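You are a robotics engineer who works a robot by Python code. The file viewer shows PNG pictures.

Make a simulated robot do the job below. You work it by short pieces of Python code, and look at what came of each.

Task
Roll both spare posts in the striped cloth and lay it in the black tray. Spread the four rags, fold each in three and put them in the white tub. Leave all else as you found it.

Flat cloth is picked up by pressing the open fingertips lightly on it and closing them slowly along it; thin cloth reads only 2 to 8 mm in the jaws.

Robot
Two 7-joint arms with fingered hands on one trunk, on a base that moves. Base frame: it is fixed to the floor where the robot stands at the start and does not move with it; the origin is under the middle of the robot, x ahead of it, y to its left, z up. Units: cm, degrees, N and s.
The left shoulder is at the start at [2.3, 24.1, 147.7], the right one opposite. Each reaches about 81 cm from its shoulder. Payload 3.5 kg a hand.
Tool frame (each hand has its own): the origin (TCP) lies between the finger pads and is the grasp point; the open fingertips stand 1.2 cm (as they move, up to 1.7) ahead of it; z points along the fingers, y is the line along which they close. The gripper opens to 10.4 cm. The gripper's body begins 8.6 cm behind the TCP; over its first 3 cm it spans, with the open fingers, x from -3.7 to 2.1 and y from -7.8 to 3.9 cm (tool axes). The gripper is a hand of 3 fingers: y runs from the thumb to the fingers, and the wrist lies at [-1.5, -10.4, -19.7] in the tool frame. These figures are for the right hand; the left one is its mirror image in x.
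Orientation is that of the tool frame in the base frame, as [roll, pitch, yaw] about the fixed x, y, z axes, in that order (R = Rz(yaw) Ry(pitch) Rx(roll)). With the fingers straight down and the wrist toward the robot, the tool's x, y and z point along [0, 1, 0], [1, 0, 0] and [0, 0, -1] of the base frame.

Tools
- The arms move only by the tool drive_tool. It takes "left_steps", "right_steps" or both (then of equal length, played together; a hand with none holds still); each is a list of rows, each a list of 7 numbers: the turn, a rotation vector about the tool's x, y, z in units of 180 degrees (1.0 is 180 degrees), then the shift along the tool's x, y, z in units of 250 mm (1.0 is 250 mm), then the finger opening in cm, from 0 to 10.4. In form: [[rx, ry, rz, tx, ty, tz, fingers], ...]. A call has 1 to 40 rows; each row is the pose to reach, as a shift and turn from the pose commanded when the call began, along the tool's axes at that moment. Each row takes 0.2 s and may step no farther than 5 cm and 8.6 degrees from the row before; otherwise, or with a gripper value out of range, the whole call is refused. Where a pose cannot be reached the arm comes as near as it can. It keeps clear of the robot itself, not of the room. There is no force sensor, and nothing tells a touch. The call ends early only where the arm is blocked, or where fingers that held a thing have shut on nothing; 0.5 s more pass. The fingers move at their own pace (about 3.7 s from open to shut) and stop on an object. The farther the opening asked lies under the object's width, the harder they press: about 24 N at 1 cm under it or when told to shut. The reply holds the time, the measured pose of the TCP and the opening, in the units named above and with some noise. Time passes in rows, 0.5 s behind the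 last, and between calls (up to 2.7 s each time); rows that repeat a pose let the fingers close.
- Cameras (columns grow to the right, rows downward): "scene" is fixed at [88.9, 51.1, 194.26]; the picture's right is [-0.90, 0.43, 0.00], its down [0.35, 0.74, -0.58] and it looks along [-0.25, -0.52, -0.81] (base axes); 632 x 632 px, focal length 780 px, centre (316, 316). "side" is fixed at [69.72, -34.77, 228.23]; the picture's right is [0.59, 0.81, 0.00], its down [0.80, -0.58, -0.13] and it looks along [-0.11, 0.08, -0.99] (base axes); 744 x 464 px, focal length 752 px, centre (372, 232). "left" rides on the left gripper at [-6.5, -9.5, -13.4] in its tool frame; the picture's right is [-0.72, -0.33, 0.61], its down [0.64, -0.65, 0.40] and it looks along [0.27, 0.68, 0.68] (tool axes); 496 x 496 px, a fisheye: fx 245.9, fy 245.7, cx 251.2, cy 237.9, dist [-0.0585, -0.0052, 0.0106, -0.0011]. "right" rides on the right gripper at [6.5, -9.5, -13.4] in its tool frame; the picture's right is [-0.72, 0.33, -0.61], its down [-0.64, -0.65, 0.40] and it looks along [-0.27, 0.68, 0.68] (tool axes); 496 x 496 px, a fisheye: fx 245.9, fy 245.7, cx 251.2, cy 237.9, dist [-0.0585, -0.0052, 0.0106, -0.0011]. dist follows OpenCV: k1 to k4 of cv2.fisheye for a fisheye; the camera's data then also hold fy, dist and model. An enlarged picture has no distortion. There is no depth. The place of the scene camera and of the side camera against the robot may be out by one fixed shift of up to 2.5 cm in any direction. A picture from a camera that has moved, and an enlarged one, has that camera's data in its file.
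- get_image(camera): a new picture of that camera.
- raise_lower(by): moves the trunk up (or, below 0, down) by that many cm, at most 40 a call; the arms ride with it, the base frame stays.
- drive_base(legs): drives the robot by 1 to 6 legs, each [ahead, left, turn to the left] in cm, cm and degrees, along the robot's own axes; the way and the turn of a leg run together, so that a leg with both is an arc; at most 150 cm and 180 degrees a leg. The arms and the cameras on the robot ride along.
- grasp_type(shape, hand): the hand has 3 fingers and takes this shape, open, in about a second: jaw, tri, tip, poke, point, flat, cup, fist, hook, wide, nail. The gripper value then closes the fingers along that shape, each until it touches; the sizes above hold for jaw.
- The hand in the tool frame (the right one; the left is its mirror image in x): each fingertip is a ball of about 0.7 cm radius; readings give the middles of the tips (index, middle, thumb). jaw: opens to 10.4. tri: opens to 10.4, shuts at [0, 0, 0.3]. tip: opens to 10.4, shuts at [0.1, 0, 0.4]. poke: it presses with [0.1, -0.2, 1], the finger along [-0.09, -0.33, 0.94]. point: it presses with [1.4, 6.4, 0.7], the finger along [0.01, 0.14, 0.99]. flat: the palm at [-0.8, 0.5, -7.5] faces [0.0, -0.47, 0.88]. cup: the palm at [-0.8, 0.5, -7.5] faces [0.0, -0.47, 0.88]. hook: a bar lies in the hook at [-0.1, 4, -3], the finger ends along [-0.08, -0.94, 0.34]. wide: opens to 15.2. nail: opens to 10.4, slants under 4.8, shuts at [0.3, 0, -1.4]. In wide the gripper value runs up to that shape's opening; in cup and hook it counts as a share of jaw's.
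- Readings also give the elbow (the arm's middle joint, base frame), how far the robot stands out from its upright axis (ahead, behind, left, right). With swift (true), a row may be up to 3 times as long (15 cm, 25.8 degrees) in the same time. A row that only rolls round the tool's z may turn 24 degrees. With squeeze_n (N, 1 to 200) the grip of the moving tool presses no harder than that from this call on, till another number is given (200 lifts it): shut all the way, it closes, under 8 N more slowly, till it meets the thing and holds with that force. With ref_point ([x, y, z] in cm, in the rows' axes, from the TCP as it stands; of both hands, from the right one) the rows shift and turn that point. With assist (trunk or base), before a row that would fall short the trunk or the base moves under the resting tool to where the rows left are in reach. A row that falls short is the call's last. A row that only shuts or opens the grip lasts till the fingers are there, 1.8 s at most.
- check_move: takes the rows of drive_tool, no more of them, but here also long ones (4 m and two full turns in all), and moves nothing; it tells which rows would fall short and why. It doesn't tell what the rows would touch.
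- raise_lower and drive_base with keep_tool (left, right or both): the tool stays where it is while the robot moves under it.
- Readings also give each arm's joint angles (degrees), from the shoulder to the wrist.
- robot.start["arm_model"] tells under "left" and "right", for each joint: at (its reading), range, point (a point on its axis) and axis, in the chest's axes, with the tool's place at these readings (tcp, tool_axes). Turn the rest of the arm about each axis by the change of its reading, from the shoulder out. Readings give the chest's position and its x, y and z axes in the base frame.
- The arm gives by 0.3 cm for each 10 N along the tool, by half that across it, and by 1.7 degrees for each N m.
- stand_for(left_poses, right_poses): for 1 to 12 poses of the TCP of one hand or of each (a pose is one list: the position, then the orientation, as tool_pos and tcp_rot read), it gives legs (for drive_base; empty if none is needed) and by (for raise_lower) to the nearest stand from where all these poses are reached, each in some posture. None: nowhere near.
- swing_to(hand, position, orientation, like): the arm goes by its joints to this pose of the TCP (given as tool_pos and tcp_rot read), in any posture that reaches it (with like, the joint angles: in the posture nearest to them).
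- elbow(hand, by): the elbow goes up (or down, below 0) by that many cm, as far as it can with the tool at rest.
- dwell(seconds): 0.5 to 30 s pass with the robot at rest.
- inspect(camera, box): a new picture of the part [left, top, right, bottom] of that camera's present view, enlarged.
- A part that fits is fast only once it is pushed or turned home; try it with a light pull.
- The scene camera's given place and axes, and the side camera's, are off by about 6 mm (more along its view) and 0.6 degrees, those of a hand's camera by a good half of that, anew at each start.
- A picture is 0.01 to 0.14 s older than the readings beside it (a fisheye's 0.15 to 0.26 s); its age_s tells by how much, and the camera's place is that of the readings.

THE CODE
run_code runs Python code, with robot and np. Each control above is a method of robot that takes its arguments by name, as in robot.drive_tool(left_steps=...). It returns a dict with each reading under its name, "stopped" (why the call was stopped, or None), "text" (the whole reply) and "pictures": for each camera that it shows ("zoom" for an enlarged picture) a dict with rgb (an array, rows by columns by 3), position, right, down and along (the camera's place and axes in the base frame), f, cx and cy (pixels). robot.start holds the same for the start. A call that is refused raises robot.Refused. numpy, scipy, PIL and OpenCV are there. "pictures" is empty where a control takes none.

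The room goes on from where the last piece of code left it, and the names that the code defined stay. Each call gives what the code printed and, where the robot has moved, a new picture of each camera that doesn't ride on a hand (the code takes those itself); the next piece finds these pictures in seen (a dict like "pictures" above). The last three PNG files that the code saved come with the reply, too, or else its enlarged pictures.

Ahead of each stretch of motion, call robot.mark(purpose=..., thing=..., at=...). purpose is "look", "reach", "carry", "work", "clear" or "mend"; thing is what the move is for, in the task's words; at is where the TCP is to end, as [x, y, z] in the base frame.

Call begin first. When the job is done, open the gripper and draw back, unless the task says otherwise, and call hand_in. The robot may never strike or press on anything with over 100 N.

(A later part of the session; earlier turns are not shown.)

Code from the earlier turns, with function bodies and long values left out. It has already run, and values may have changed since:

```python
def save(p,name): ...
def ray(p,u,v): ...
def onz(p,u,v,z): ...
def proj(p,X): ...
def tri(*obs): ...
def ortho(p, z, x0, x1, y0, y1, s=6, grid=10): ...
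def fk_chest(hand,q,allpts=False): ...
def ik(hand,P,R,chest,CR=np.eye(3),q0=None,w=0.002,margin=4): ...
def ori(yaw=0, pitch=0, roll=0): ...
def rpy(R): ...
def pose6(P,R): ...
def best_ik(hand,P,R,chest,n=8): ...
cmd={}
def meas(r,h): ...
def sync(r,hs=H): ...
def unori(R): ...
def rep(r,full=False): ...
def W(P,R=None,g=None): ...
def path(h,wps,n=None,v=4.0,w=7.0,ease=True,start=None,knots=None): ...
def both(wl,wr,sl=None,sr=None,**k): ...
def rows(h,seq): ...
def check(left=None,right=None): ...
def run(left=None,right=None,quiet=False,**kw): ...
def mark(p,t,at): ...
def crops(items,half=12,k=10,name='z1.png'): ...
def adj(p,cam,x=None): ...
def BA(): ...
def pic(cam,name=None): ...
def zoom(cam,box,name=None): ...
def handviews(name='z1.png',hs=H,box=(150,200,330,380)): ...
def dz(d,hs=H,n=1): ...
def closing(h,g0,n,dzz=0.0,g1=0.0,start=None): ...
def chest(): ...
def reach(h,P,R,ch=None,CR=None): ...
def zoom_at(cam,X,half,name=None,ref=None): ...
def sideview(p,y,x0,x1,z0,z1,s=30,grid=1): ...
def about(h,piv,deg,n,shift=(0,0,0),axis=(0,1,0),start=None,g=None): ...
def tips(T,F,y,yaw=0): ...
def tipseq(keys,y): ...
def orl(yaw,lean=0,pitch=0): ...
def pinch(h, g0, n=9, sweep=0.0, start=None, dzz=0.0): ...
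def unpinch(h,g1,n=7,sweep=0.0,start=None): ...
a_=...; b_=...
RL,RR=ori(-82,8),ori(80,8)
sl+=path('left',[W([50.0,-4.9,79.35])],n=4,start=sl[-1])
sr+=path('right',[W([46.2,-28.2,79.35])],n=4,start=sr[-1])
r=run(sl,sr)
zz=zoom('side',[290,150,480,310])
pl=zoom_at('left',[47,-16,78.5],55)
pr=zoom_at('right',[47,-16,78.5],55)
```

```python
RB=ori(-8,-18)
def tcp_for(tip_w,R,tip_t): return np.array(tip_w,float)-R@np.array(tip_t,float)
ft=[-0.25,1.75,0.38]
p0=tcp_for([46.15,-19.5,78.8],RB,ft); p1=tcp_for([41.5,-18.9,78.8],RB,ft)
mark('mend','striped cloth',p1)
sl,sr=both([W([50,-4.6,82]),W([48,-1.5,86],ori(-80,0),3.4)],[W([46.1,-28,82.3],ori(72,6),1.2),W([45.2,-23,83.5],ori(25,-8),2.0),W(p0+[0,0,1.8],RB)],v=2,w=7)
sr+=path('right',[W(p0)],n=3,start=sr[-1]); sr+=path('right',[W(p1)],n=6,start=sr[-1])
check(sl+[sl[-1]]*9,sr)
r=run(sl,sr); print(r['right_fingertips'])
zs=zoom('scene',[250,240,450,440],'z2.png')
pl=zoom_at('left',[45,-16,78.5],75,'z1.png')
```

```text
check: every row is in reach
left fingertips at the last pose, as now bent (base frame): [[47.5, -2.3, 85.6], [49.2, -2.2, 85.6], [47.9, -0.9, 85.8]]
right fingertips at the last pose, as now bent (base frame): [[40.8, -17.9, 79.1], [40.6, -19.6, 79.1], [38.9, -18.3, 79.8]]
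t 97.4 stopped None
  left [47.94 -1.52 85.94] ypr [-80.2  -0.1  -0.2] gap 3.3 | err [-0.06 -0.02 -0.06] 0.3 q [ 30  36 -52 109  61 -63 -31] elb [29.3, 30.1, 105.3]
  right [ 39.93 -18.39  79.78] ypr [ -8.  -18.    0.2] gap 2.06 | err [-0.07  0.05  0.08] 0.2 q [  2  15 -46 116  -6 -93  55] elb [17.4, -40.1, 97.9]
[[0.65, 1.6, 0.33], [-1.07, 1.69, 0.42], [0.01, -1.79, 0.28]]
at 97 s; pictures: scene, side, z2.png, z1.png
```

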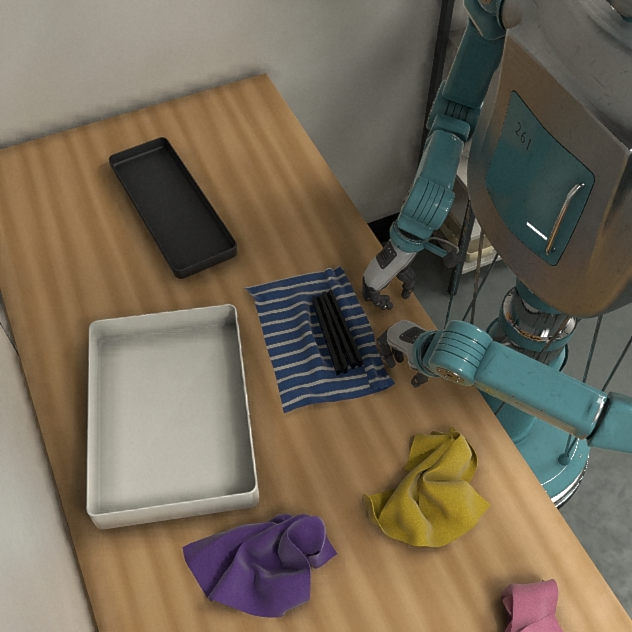

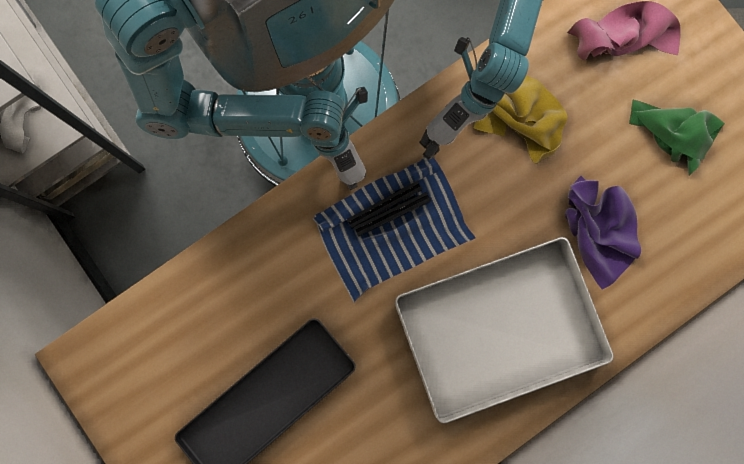

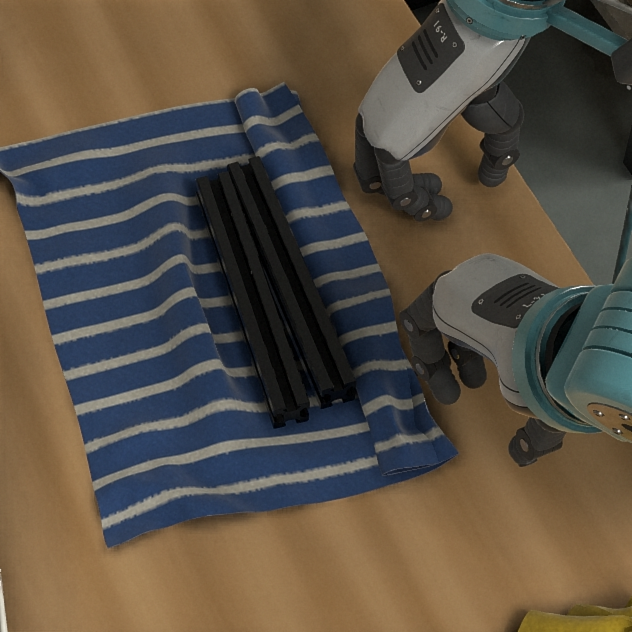

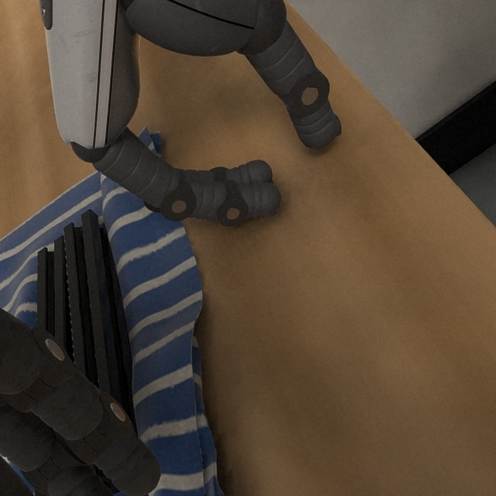

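```python
RB2=ori(-8,-6)
p0=tcp_for([47.0,-19.3,78.78],RB2,ft); p1=tcp_for([42.0,-18.7,78.74],ori(-8,-14),ft)
mark('mend','striped cloth',p1)
sl,sr=both([W([56,-9,85],ori(-68,0)),W([60.3,-16.5,81],ori(-62,0))],[W([42,-18.6,82],ori(-8,-12)),W(p0+[0,0,2.2],RB2)],v=2.4,w=7)
sl+=path('left',[W([60.3,-16.5,78.95])],n=3,start=sl[-1]); sr+=path('right',[W(p0)],n=3,start=sr[-1])
sr+=path('right',[W(p1,ori(-8,-14))],n=8,start=sr[-1])
check(sl+[sl[-1]]*8,sr)
r=run(sl,sr); print(r['right_fingertips'])
zs=zoom('scene',[250,240,450,440],'z2.png')
pr=zoom_at('right',[45,-18,78.5],85,'z1.png')
```

```text
check: every row is in reach
left fingertips at the last pose, as now bent (base frame): [[60.8, -18.9, 78.5], [62.3, -18.1, 78.5], [59.1, -14.2, 78.6]]
right fingertips at the last pose, as now bent (base frame): [[41.9, -17.8, 78.8], [41.7, -19.5, 78.8], [38.5, -17.9, 79.7]]
t 101.9 stopped None
  left [ 60.35 -16.66  79.25] ypr [-62.3   0.3  -0.2] gap 3.32 | err [ 0.05 -0.16  0.3 ] 0.5 q [ 42   0 -55  58  45 -48 -24] elb [36.4, 11.5, 104.7]
  right [ 40.32 -18.2   79.64] ypr [ -7.9 -14.    0.2] gap 2.14 | err [-0.12  0.03  0.11] 0.2 q [  2  16 -48 117 -10 -90  58] elb [17.3, -40.6, 98.0]
[[0.73, 1.67, 0.31], [-1.07, 1.69, 0.42], [0.01, -1.79, 0.28]]
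at 102 s; pictures: scene, side, z2.png, z1.png
```

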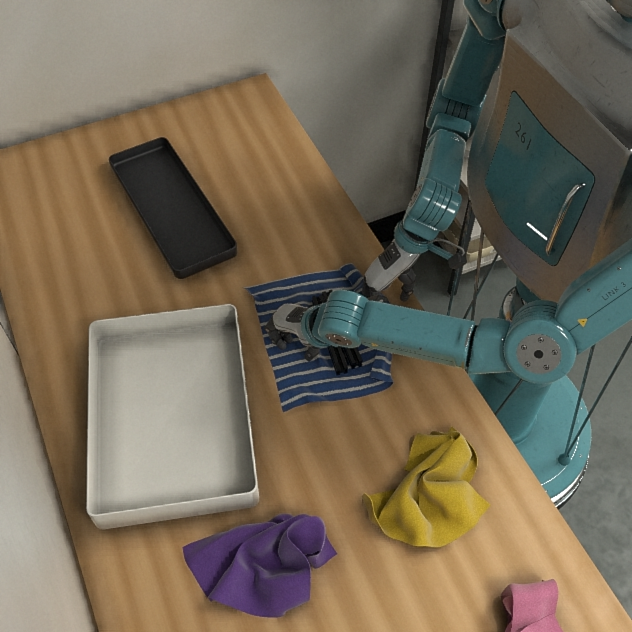

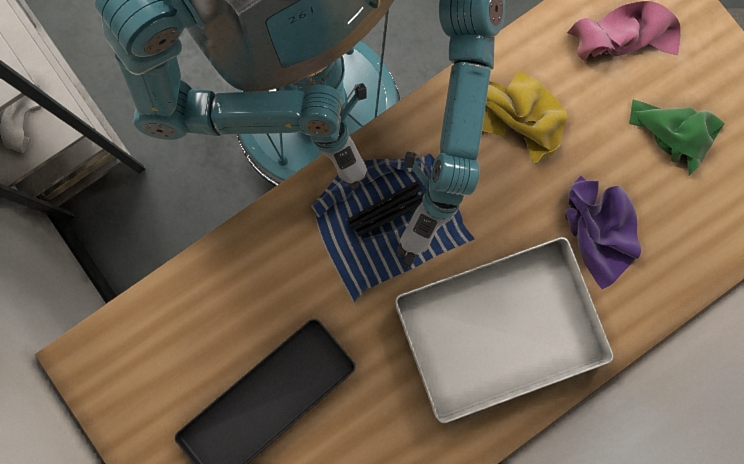

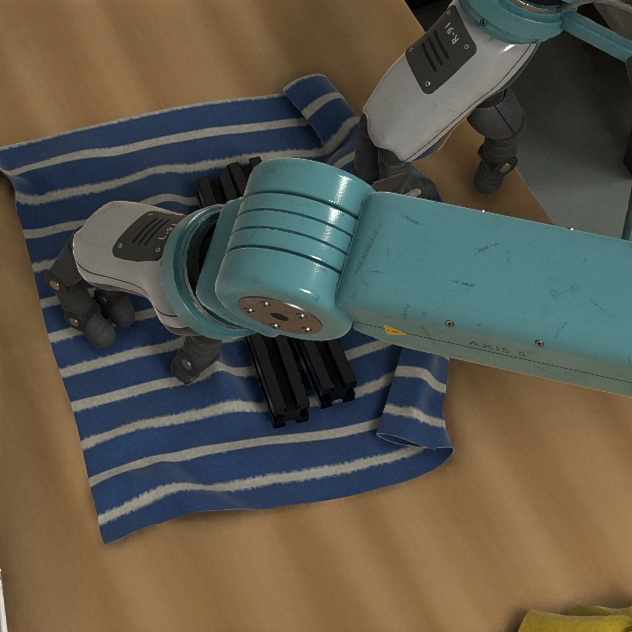

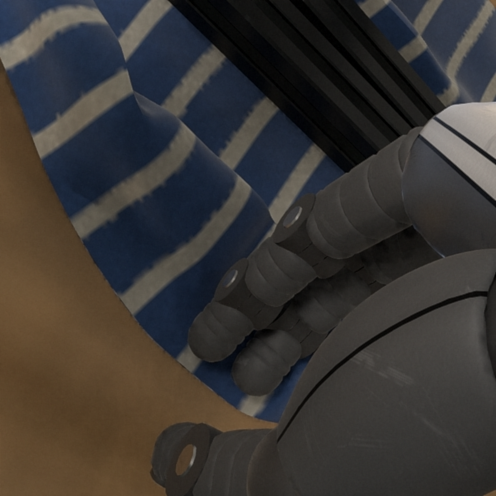

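```python
p1=tcp_for([38.6,-18.3,78.76],ori(-8,-20),ft)
mark('mend','striped cloth',p1)
sr=path('right',[W(p1,ori(-8,-20))],n=6)
check(right=sr)
r=run(right=sr)
zz=zoom('side',[280,130,480,310]); save(ortho(zz,78.6,34,70,-36,2,s=22,grid=2),'z3.png')
zs=zoom('scene',[250,240,450,440],'z2.png')
pr=pic('right','z1.png')
```

```text
check: every row is in reach
right fingertips at the last pose, as now bent (base frame): [[38.6, -17.3, 78.9], [38.3, -19.1, 78.8], [35.2, -17.6, 80.1]]
t 103.8 stopped None
  left [ 60.4  -16.66  79.21] ypr [-62.3   0.2  -0.2] gap 3.54 | err [ 0.1  -0.16  0.26] 0.4 q [ 42   0 -55  58  45 -48 -24] elb [36.4, 11.5, 104.7]
  right [ 37.01 -17.84  79.85] ypr [ -7.7 -20.2   0.3] gap 2.09 | err [-0.13  0.    0.13] 0.4 q [  0  16 -48 119  -7 -95  57] elb [16.2, -40.4, 97.9]
at 104 s; pictures: scene, side, z3.png, z2.png, z1.png
```

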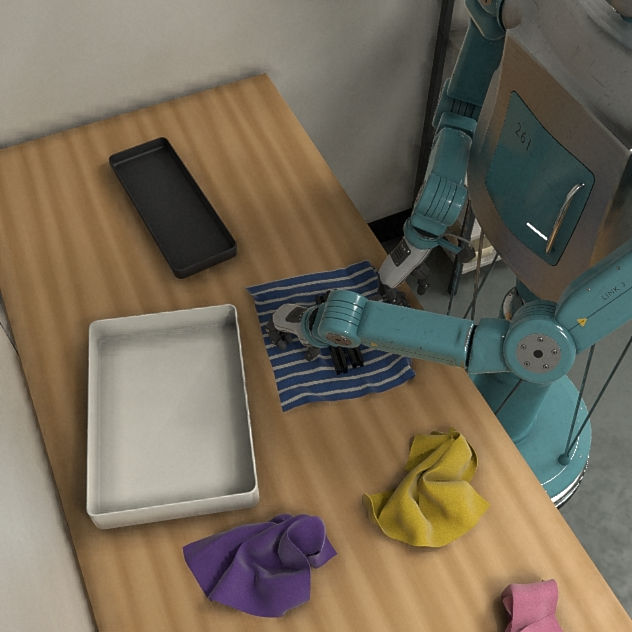

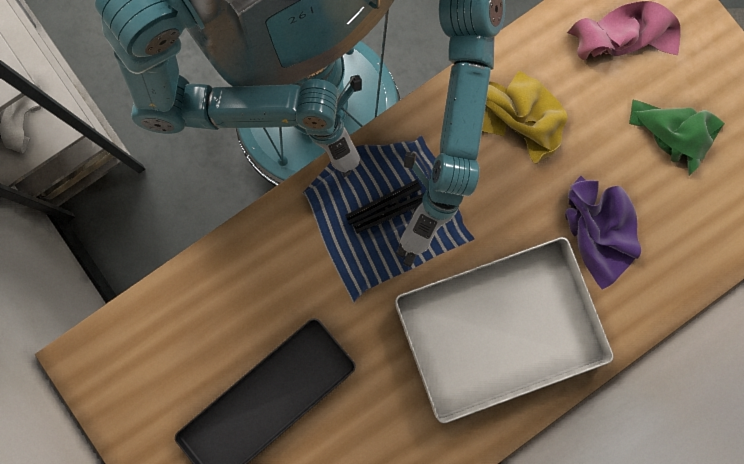

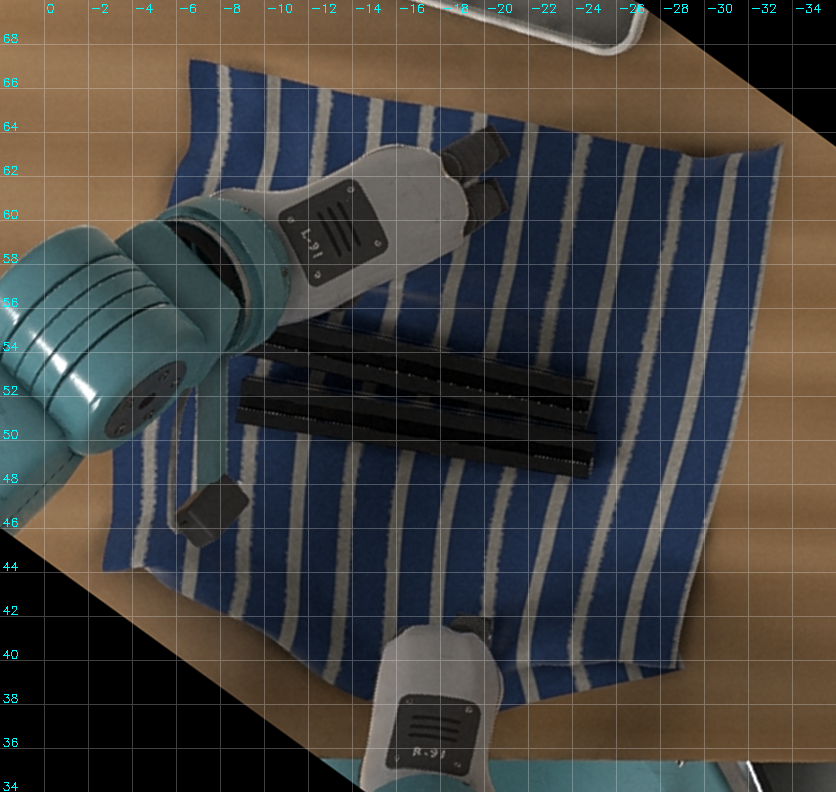

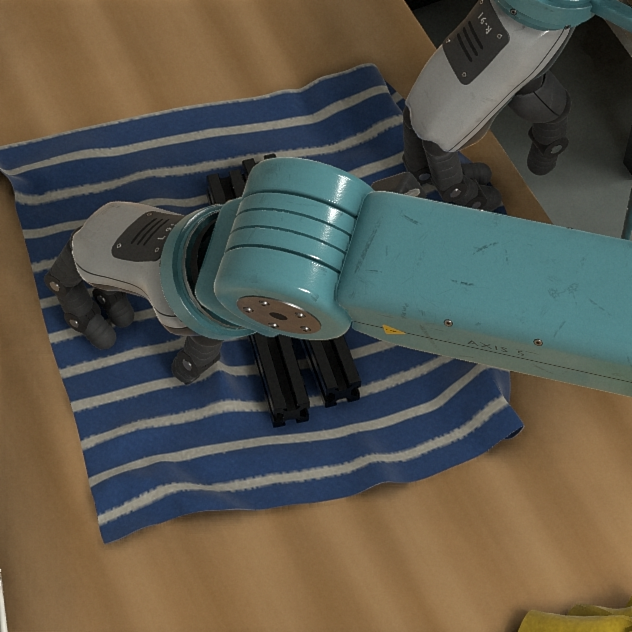

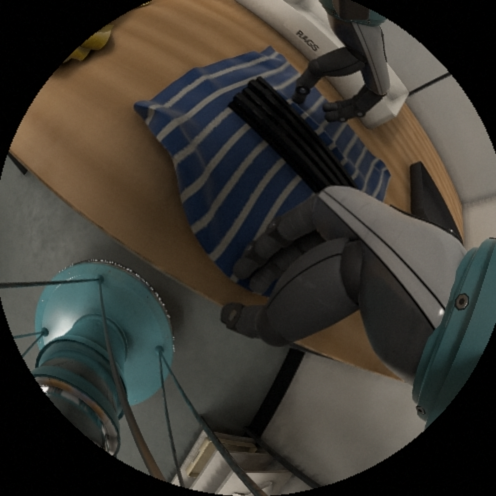

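```python
a1=zoom_at('right',[44,-6,78.5],40,'z1.png'); a2=zoom_at('scene',[44,-6,78.5],30,'z2.png'); a3=zoom_at('scene',[40,-26,78.5],30); a4=zoom_at('side',[40,-26,78.5],30)
save(np.hstack([a3['rgb'][:464],a4['rgb']]),'z3.png')
```

```text
at 104 s; pictures: z1.png, z2.png, z3.png
```

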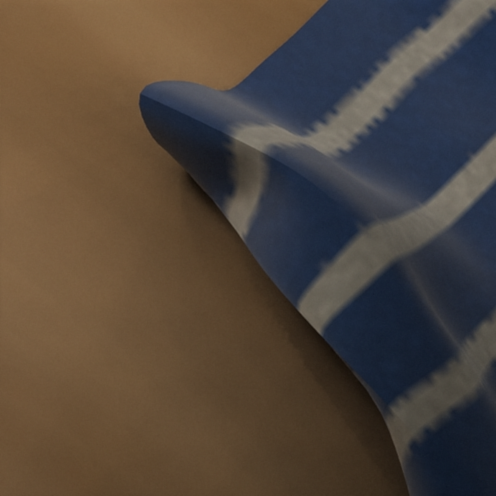

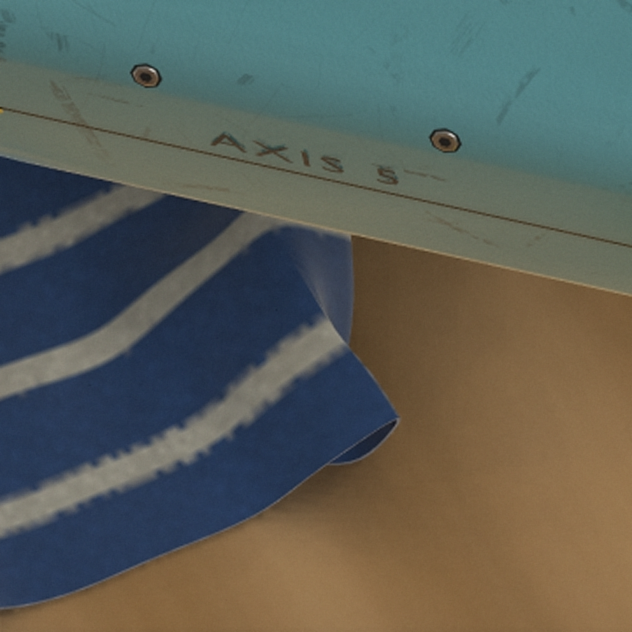

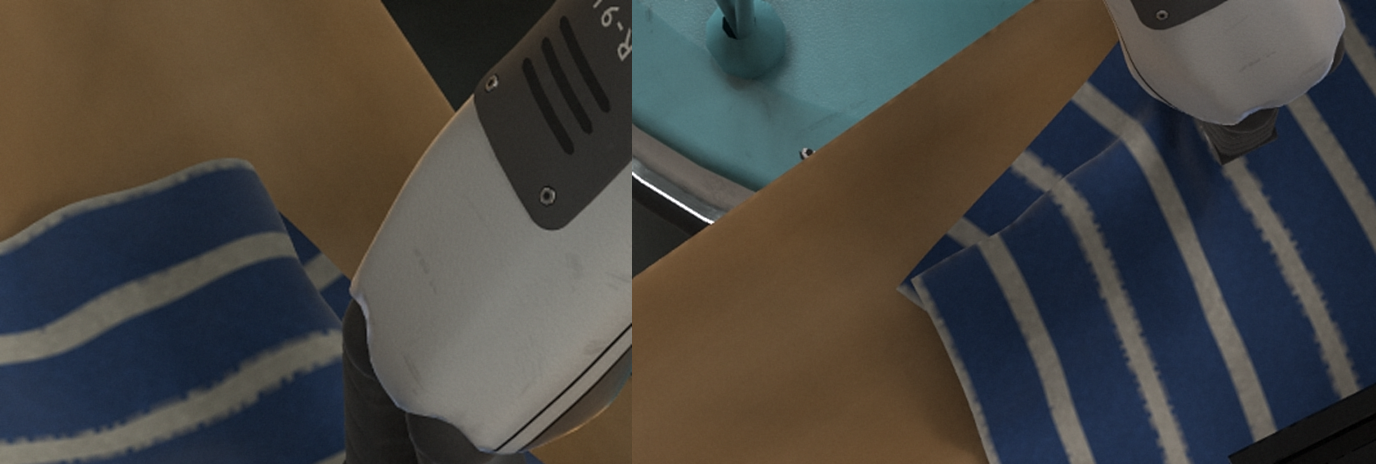

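```python
RP=ori(-10,2)
s=path('right',[W([38.2,-17.8,82.3],ori(-8,-17),3.0),W([45,-17.4,85],ori(-9,-7),5.5),W([51.6,-17.1,83.2],RP,6.2),W([51.9,-17.1,79.75])],v=1.7)
r=check(right=s); print(len(s))
```

```text
check: every row is in reach
right fingertips at the last pose, as now bent (base frame): [[53.6, -16.6, 79.5], [53.3, -18.4, 79.4], [50.0, -16.7, 79.4]]
13
at 104 s; pictures: scene, side
```

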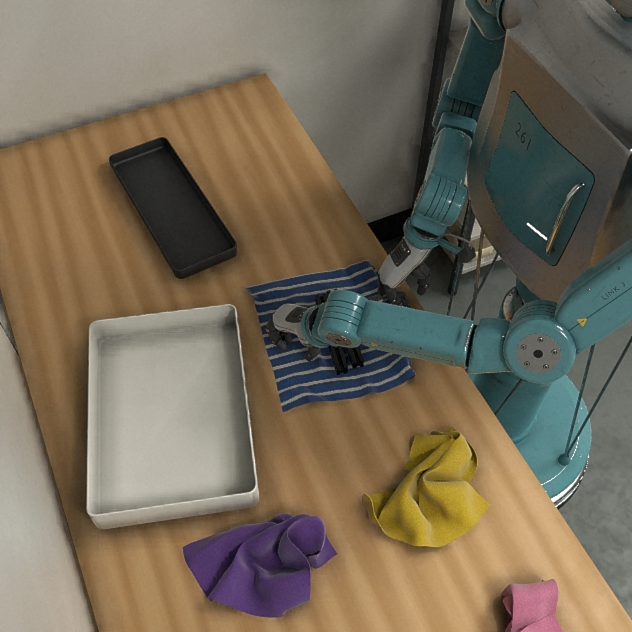

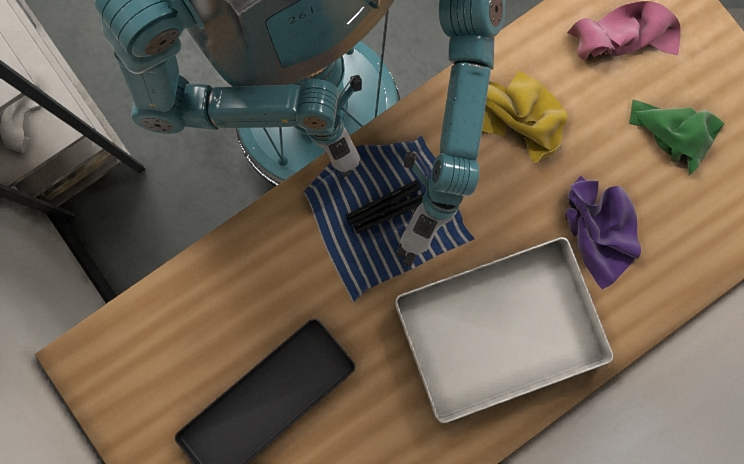

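```python
def spheres(h,P,R,g):
    S=[]; a=g/2+0.75
    def seg(p,q,r0,r1,n=4):
        for u in np.linspace(0,1,n): S.append(list(np.array(p)*(1-u)+np.array(q)*u)+[r0*(1-u)+r1*u])
    k=np.interp(g,[0,2,4,6,10.4],[2.7,2.2,1.5,1.07,0.5])
    for x in (0.6,-1.1):
        seg((x,a,.35),(x*1.1,a+.85,-.65),.7,.8,2); seg((x*1.1,a+.85,-.65),(x*1.15,a+k,-3.0),.8,.95,3); seg((x*1.15,a+k,-3.0),(x*1.15,3.2,-7.3),.95,1.0)
    kt=np.interp(g,[0,6,10.4],[-3.6,-4.8,-5.6])
    seg((0,-a,.3),(0,(-a*.65+kt*.35)-.2,-1.5),.7,.85,2); seg((0,(-a*.65+kt*.35)-.2,-1.5),(0,kt,-4.8),.85,1.15); seg((0,kt,-4.8),(0,-3.5,-9),1.4,1.8)
    seg((-.6,1.6,-9),(-1.2,-5.5,-13.5),2.4,3.5,5); seg((-1.2,-5.5,-13.5),(-1.5,-10.4,-19.7),3.5,4.8)
    seg((1.5,-7,-14),(7.2,-10.2,-14),1.0,1.3); S.append([6.9,-10.2,-14.2,2.1])
    S=np.array(S)
    if h=='left': S[:,0]*=-1
    return S[:,:3]@R.T+P,S[:,3]
def clear_hands(l,r):
    A,ra=spheres('left',*l); B,rb=spheres('right',*r)
    D=np.linalg.norm(A[:,None]-B[None],axis=2)-ra[:,None]-rb[None]; i,j=np.unravel_index(D.argmin(),D.shape)
    return round(D.min(),1),A[i].round(),B[j].round()
for q in s[5:]: print(clear_hands(cmd['left'],q))
```

```text
(np.float64(3.7), array([ 49., -11.,  93.]), array([ 47., -18.,  94.]))
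(np.float64(3.2), array([ 49., -11.,  93.]), array([ 48., -18.,  94.]))
(np.float64(2.7), array([ 49., -11.,  93.]), array([ 49., -18.,  95.]))
(np.float64(2.4), array([ 49., -11.,  93.]), array([ 48., -18.,  95.]))
(np.float64(1.7), array([ 61., -16.,  89.]), array([ 56., -17.,  87.]))
(np.float64(1.8), array([ 61., -16.,  89.]), array([ 56., -17.,  87.]))
(np.float64(1.6), array([ 49., -11.,  93.]), array([ 48., -17.,  93.]))
(np.float64(1.7), array([ 49., -11.,  93.]), array([ 48., -17.,  92.]))
at 104 s; pictures: none, as the robot has not moved
```

```python
mark('mend','spare posts',[52.0,-17.1,79.75])
s=path('right',[W([38.2,-17.8,82.3],ori(-8,-17),3.0),W([45,-17.4,85],ori(-9,-7),5.5),W([51.7,-17.1,83.2],RP,6.2),W([52.0,-17.1,79.8])],v=1.5)
s+=closing('right',6.2,7,g1=2.4,start=s[-1])
r=run(right=s,squeeze_n=14); print(r['right_fingertips'])
pr=zoom_at('right',[51,-17,79],95,'z1.png')
```

```text
t 119.1 stopped None
  left [ 60.34 -16.65  79.18] ypr [-62.3   0.1  -0.2] gap 2.88 | err [ 0.04 -0.15  0.23] 0.4 q [ 42   0 -55  58  45 -48 -24] elb [36.4, 11.5, 104.8]
  right [ 51.79 -17.04  79.92] ypr [-9.8  1.6  0.4] gap 3.67 | err [-0.21  0.06  0.12] 0.6 q [ 13  12 -50 102 -20 -79  62] elb [22.6, -38.1, 98.2]
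[[0.47, 2.56, 0.39], [-1.04, 2.72, 0.23], [-0.06, -2.35, 0.36]]
at 120 s; pictures: scene, side, z1.png
```

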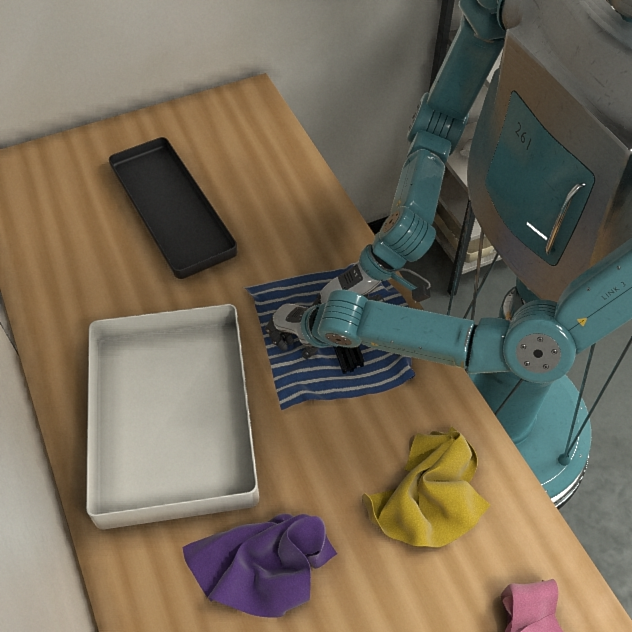

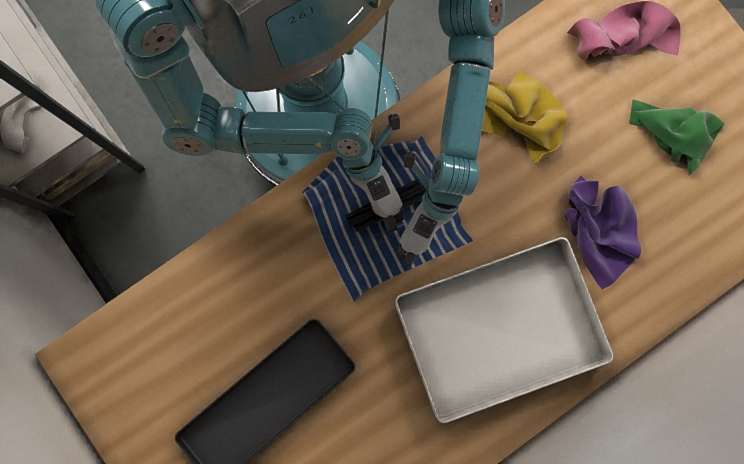

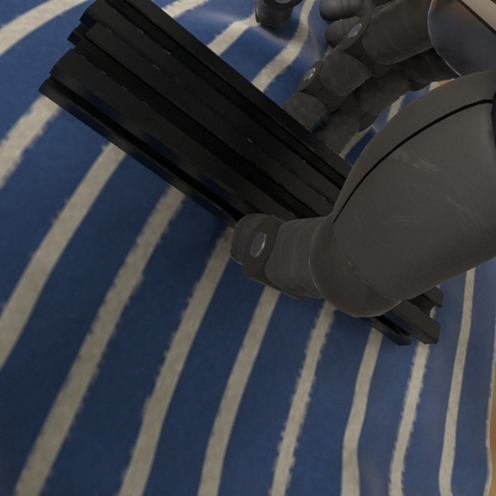

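```python
mark('mend','spare posts',[48.2,-16.7,79.85])
s=path('right',[W([51.4,-17,81.1]),W([48.6,-16.7,81.1],ori(-7,2)),W([48.2,-16.7,79.9])],v=0.8)
s+=[(s[-1][0],s[-1][1],5.2)]
s+=path('right',[W([48.0,-17,84])],n=3,start=s[-1])
r=run(right=s)
pr=pic('right','z1.png')
mark('mend','striped cloth',[43,-29,86])
sl,sr=both([W([60,-15,83],None,3.6),W([53,-6,86.5],ori(-75,0)),W([46,-4,86],ori(-88,0))],[W([47,-21,86.5],ori(15,1),4.2),W([44,-27,86.5],ori(50,0),3.6),W([42,-29,86],ori(78,0))],v=3,w=7)
print([clear_hands(a,b)[0] for a,b in zip(sl,sr)])
check(sl,sr)
r=run(sl,sr)
zz=zoom('side',[280,130,480,310]); save(ortho(zz,78.6,34,70,-36,2,s=22,grid=2),'z3.png')
zs=zoom('scene',[250,240,450,440],'z2.png')
```

```text
t 123.9 stopped None
  left [ 60.34 -16.65  79.18] ypr [-62.3  -0.   -0.2] gap 2.87 | err [ 0.04 -0.15  0.23] 0.4 q [ 42   0 -55  58  45 -48 -24] elb [36.4, 11.5, 104.7]
  right [ 47.85 -17.    84.11] ypr [-6.8  2.   0.2] gap 5.14 | err [-0.15  0.    0.11] 0.3 q [  9  15 -52 116 -21 -87  58] elb [20.7, -39.6, 98.0]
[np.float64(3.6), np.float64(5.1), np.float64(6.9), np.float64(7.9), np.float64(8.6), np.float64(9.8), np.float64(11.3), np.float64(12.7), np.float64(13.6), np.float64(14.2), np.float64(14.6), np.float64(14.9), np.float64(15.0)]
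check: every row is in reach
left fingertips at the last pose, as now bent (base frame): [[45.4, -6.1, 85.6], [47.1, -6.1, 85.6], [45.8, -2.1, 85.6]]
right fingertips at the last pose, as now bent (base frame): [[42.0, -25.6, 85.6], [43.7, -26.0, 85.6], [41.2, -32.3, 85.7]]
t 127.0 stopped None
  left [45.92 -3.96 85.96] ypr [-88.1  -0.2   0. ] gap 3.51 | err [-0.08  0.04 -0.04] 0.2 q [ 31  33 -54 110  61 -66 -35] elb [30.0, 28.6, 104.6]
  right [ 41.91 -28.99  86.01] ypr [77.9  0.3  0. ] gap 3.65 | err [-0.09  0.01  0.01] 0.3 q [ 28  64 -61 122  71 -43 -34] elb [24.1, -60.2, 114.0]
at 127 s; pictures: scene, side, z1.png, z3.png, z2.png
```

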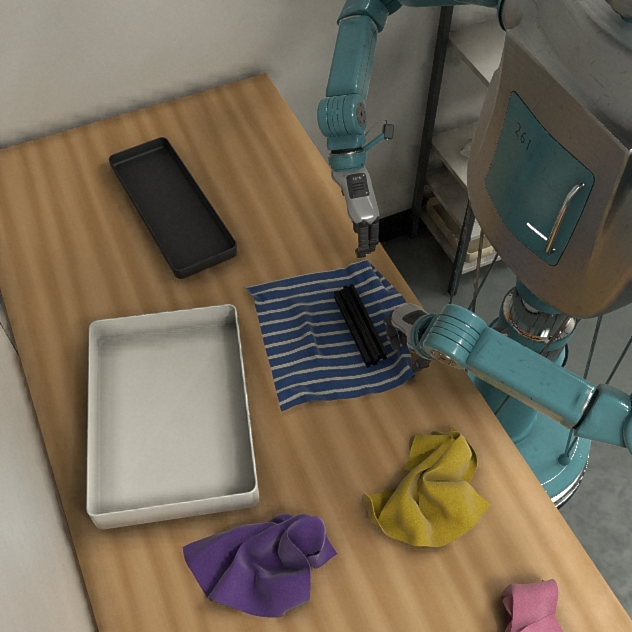

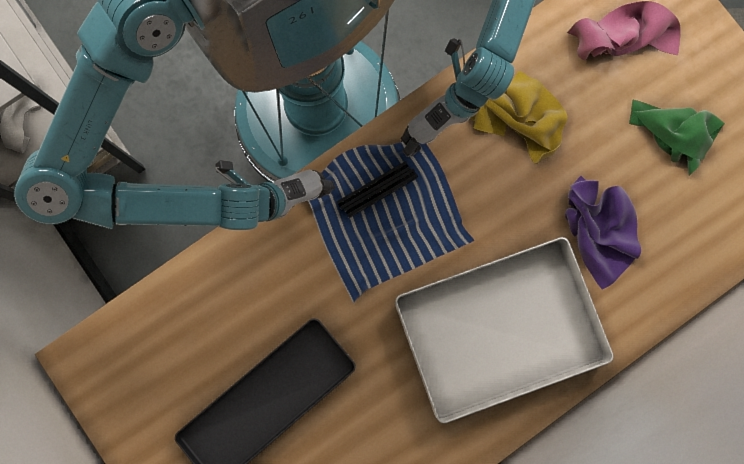

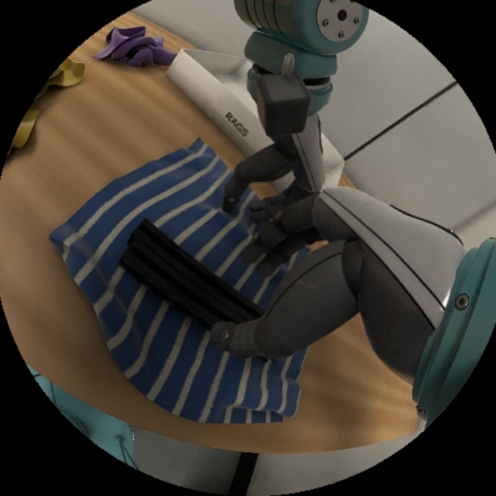

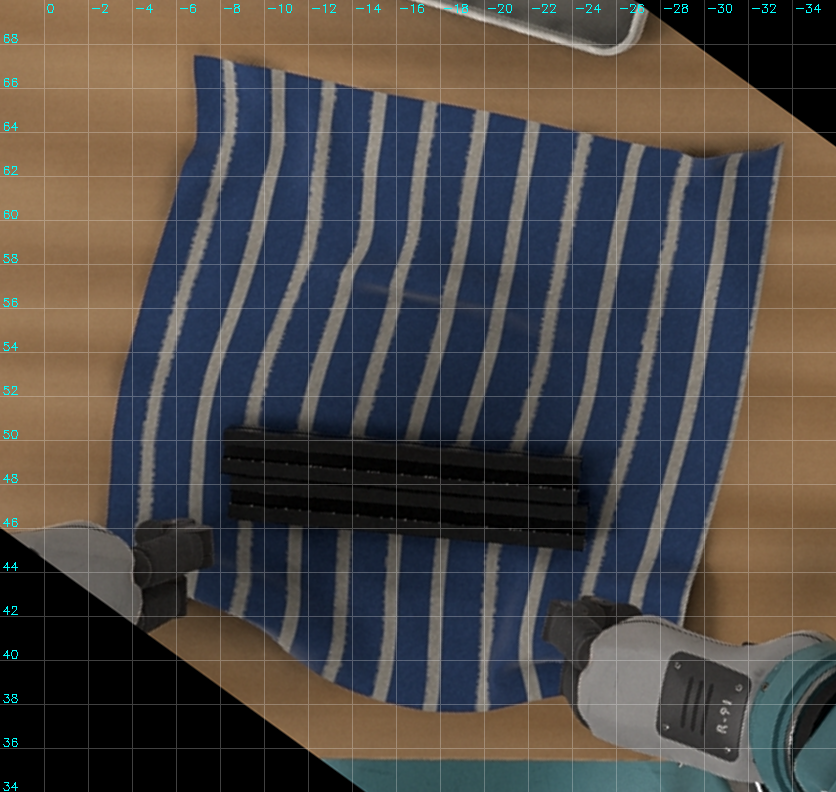

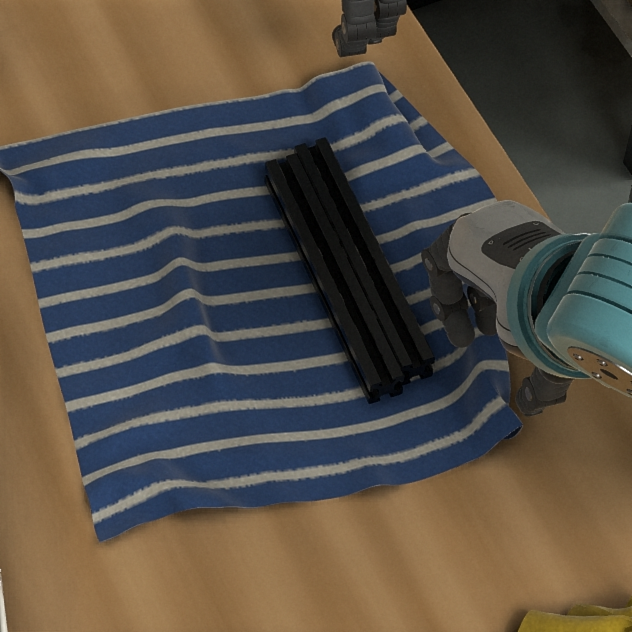

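```python
RR=ori(88,0)
mark('reach','striped cloth',[39.0,-18.3,79.0])
s=path('right',[W([40,-21.5,84],RR,3.8),W([39.0,-18.3,80.6])],v=2.0)
s+=path('right',[W([39.0,-18.3,79.02])],n=3,start=s[-1])
s+=pinch('right',3.8,n=10,start=s[-1])
check(right=s)
r=run(right=s,squeeze_n=20); print(r['right_fingertips'])
mark('work','striped cloth',[44,-18,84.4])
s=path('right',[W([40,-18.2,81.6]),W([44,-17.8,84.2],orl(86,-10))],v=1.1)
r=run(right=s)
handviews(box=(90,130,350,390)); zs=zoom('scene',[270,240,450,420],'z2.png')
```

```text
check: every row is in reach
right fingertips at the last pose, as now bent (base frame): [[38.4, -15.7, 78.7], [40.1, -15.8, 78.7], [38.8, -20.9, 78.8]]
t 132.0 stopped None
  left [45.94 -3.96 85.95] ypr [-88.   -0.2  -0.1] gap 3.51 | err [-0.06  0.04 -0.05] 0.2 q [ 31  33 -54 109  61 -66 -35] elb [30.0, 28.6, 104.6]
  right [ 38.95 -18.26  79.18] ypr [88.1  0.3  0. ] gap 0.57 | err [-0.05  0.04  0.16] 0.3 q [ 27  42 -69 111  56 -47 -33] elb [26.8, -52.51, 105.7]
[[0.67, 0.75, 0.3], [-0.95, 0.66, 0.16], [0.1, -0.39, -0.05]]
t 134.0 stopped None
  left [45.93 -3.97 85.96] ypr [-88.1  -0.2  -0.1] gap 3.51 | err [-0.07  0.03 -0.04] 0.2 q [ 31  33 -54 109  61 -66 -35] elb [30.0, 28.6, 104.6]
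  right [ 43.9  -17.83  84.27] ypr [86.3 -0.6 10.1] gap 0.42 | err [-0.1  -0.03  0.07] 0.3 q [ 38  38 -65 104  74 -60 -34] elb [31.6, -50.7, 107.1]
at 134 s; pictures: scene, side, z1.png, z2.png
```

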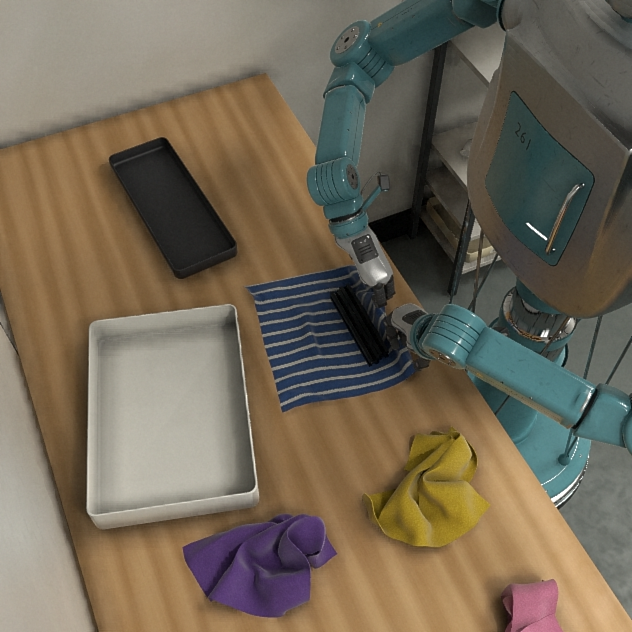

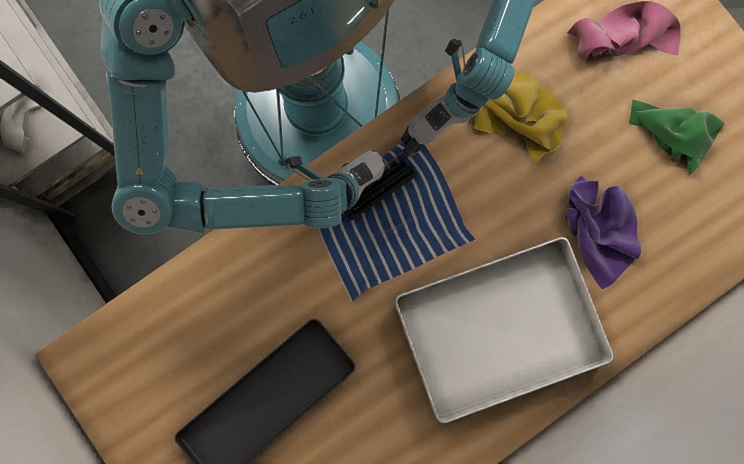

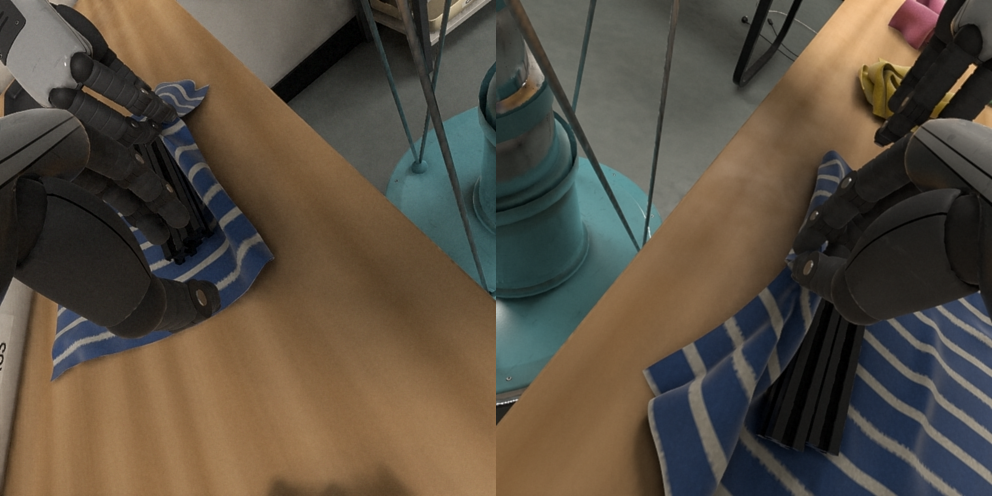

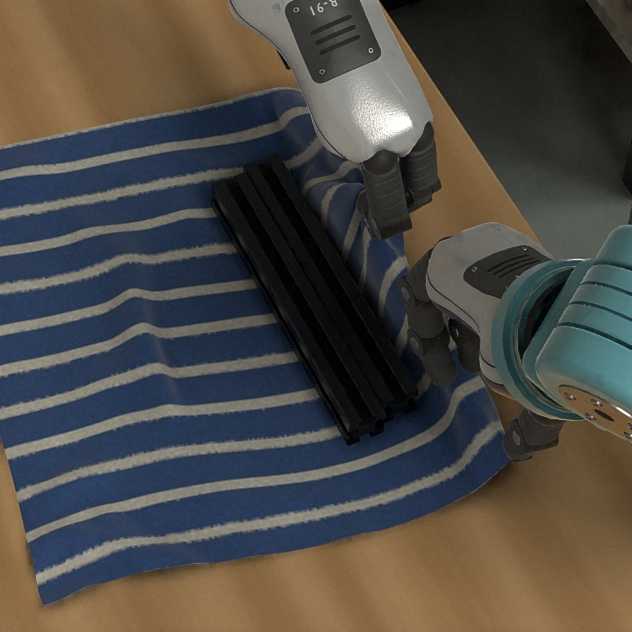

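```python
mark('work','striped cloth',[50.2,-17.6,81.7])
s=path('right',[W([47.6,-17.6,84.0],orl(82,-20)),W([50.3,-17.6,81.8],orl(80,-30))],v=0.9,w=3)
check(right=s)
r=run(right=s)
handviews(box=(90,130,350,390)); zs=zoom('scene',[270,240,450,420],'z2.png')
zz=zoom('side',[280,130,480,310]); save(ortho(zz,79.6,34,70,-36,2,s=22,grid=2),'z3.png')
```

```text
check: every row is in reach
right fingertips at the last pose, as now bent (base frame): [[49.6, -16.6, 81.9], [51.0, -17.2, 81.1], [50.0, -17.9, 81.8]]
t 136.1 stopped None
  left [45.94 -3.97 85.96] ypr [-88.1  -0.2  -0.1] gap 3.51 | err [-0.06  0.03 -0.04] 0.2 q [ 31  33 -54 109  61 -66 -35] elb [30.0, 28.6, 104.6]
  right [ 50.2  -17.58  81.87] ypr [81.6 -4.7 29.4] gap 0.42 | err [-0.1   0.02  0.07] 0.5 q [ 47  21 -62  65  91 -74 -44] elb [37.2, -42.7, 107.1]
at 136 s; pictures: scene, side, z1.png, z2.png, z3.png
```

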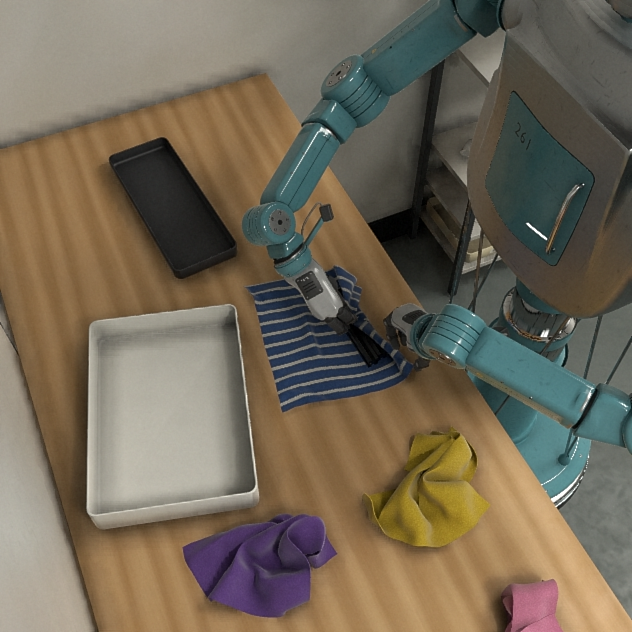

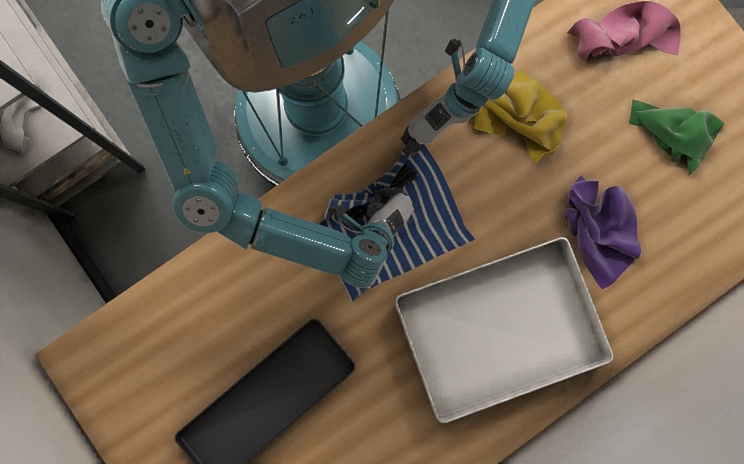

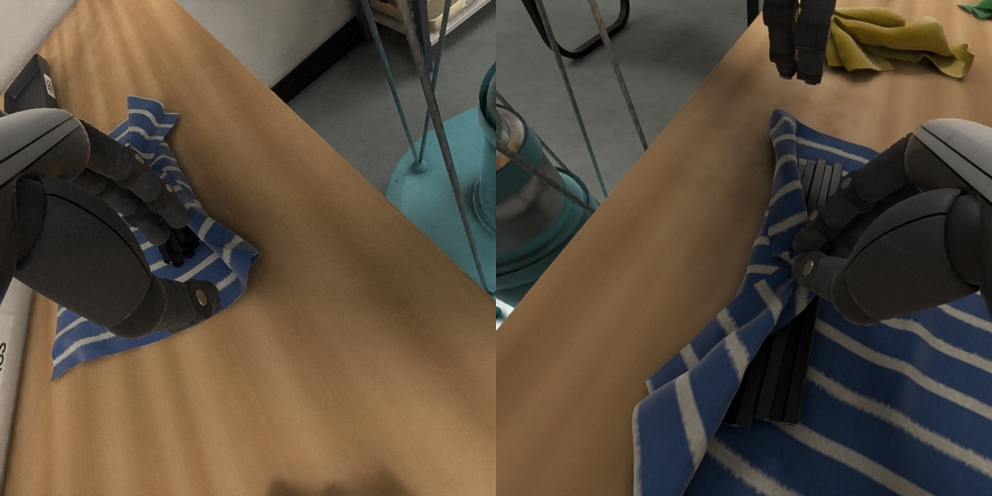

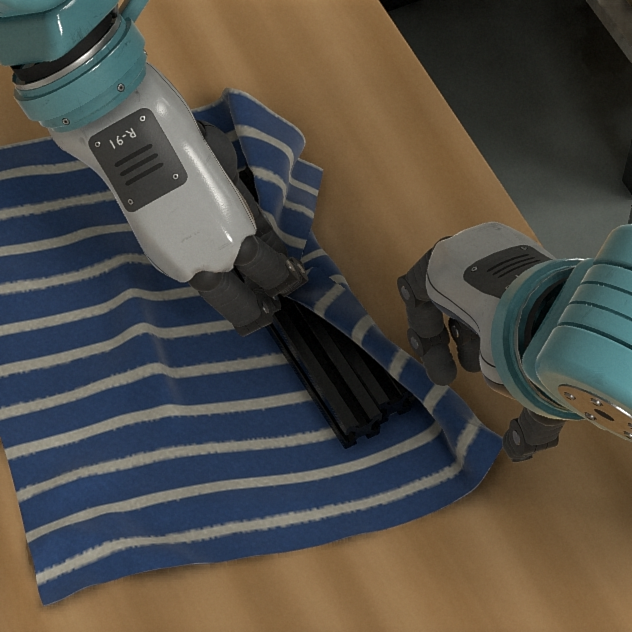

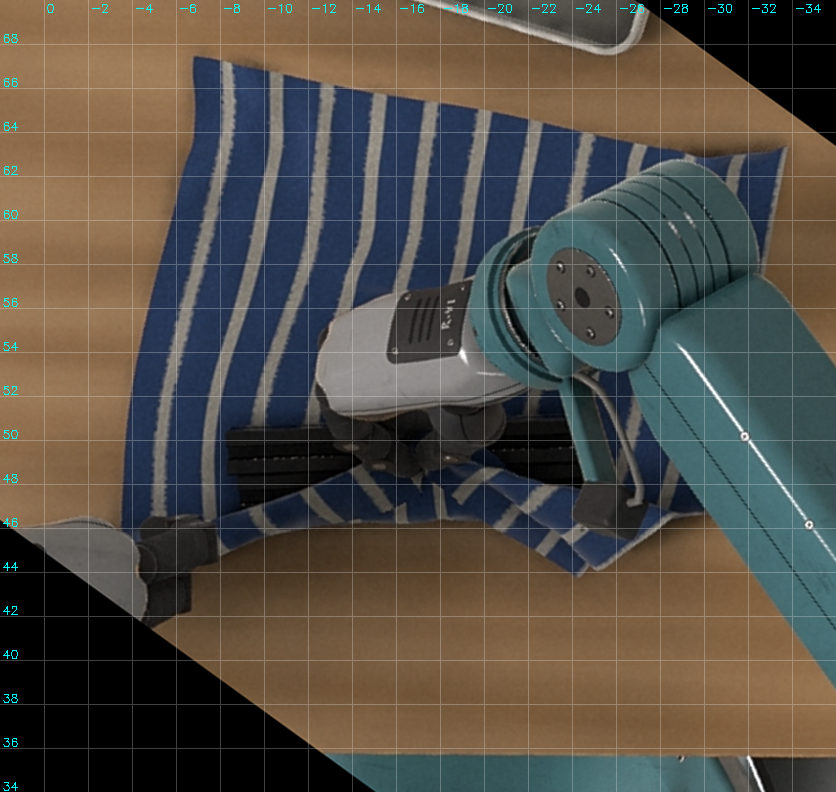

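```python
a1=zoom_at('left',[45,-10,79.5],50); a2=zoom_at('right',[45,-8,79.5],40); a3=zoom_at('right',[45,-25,79.5],65); a4=zoom_at('left',[45,-25,79.5],35)
save(np.vstack([np.hstack([a1['rgb'],a2['rgb']]),np.hstack([a3['rgb'],a4['rgb']])]),'z1.png')
b1=zoom_at('scene',[45,-7,79.5],35,'z2.png'); b2=zoom_at('scene',[45,-24,79.5],35,'z3.png')
```

```text
at 136 s; pictures: z1.png, z2.png, z3.png
```

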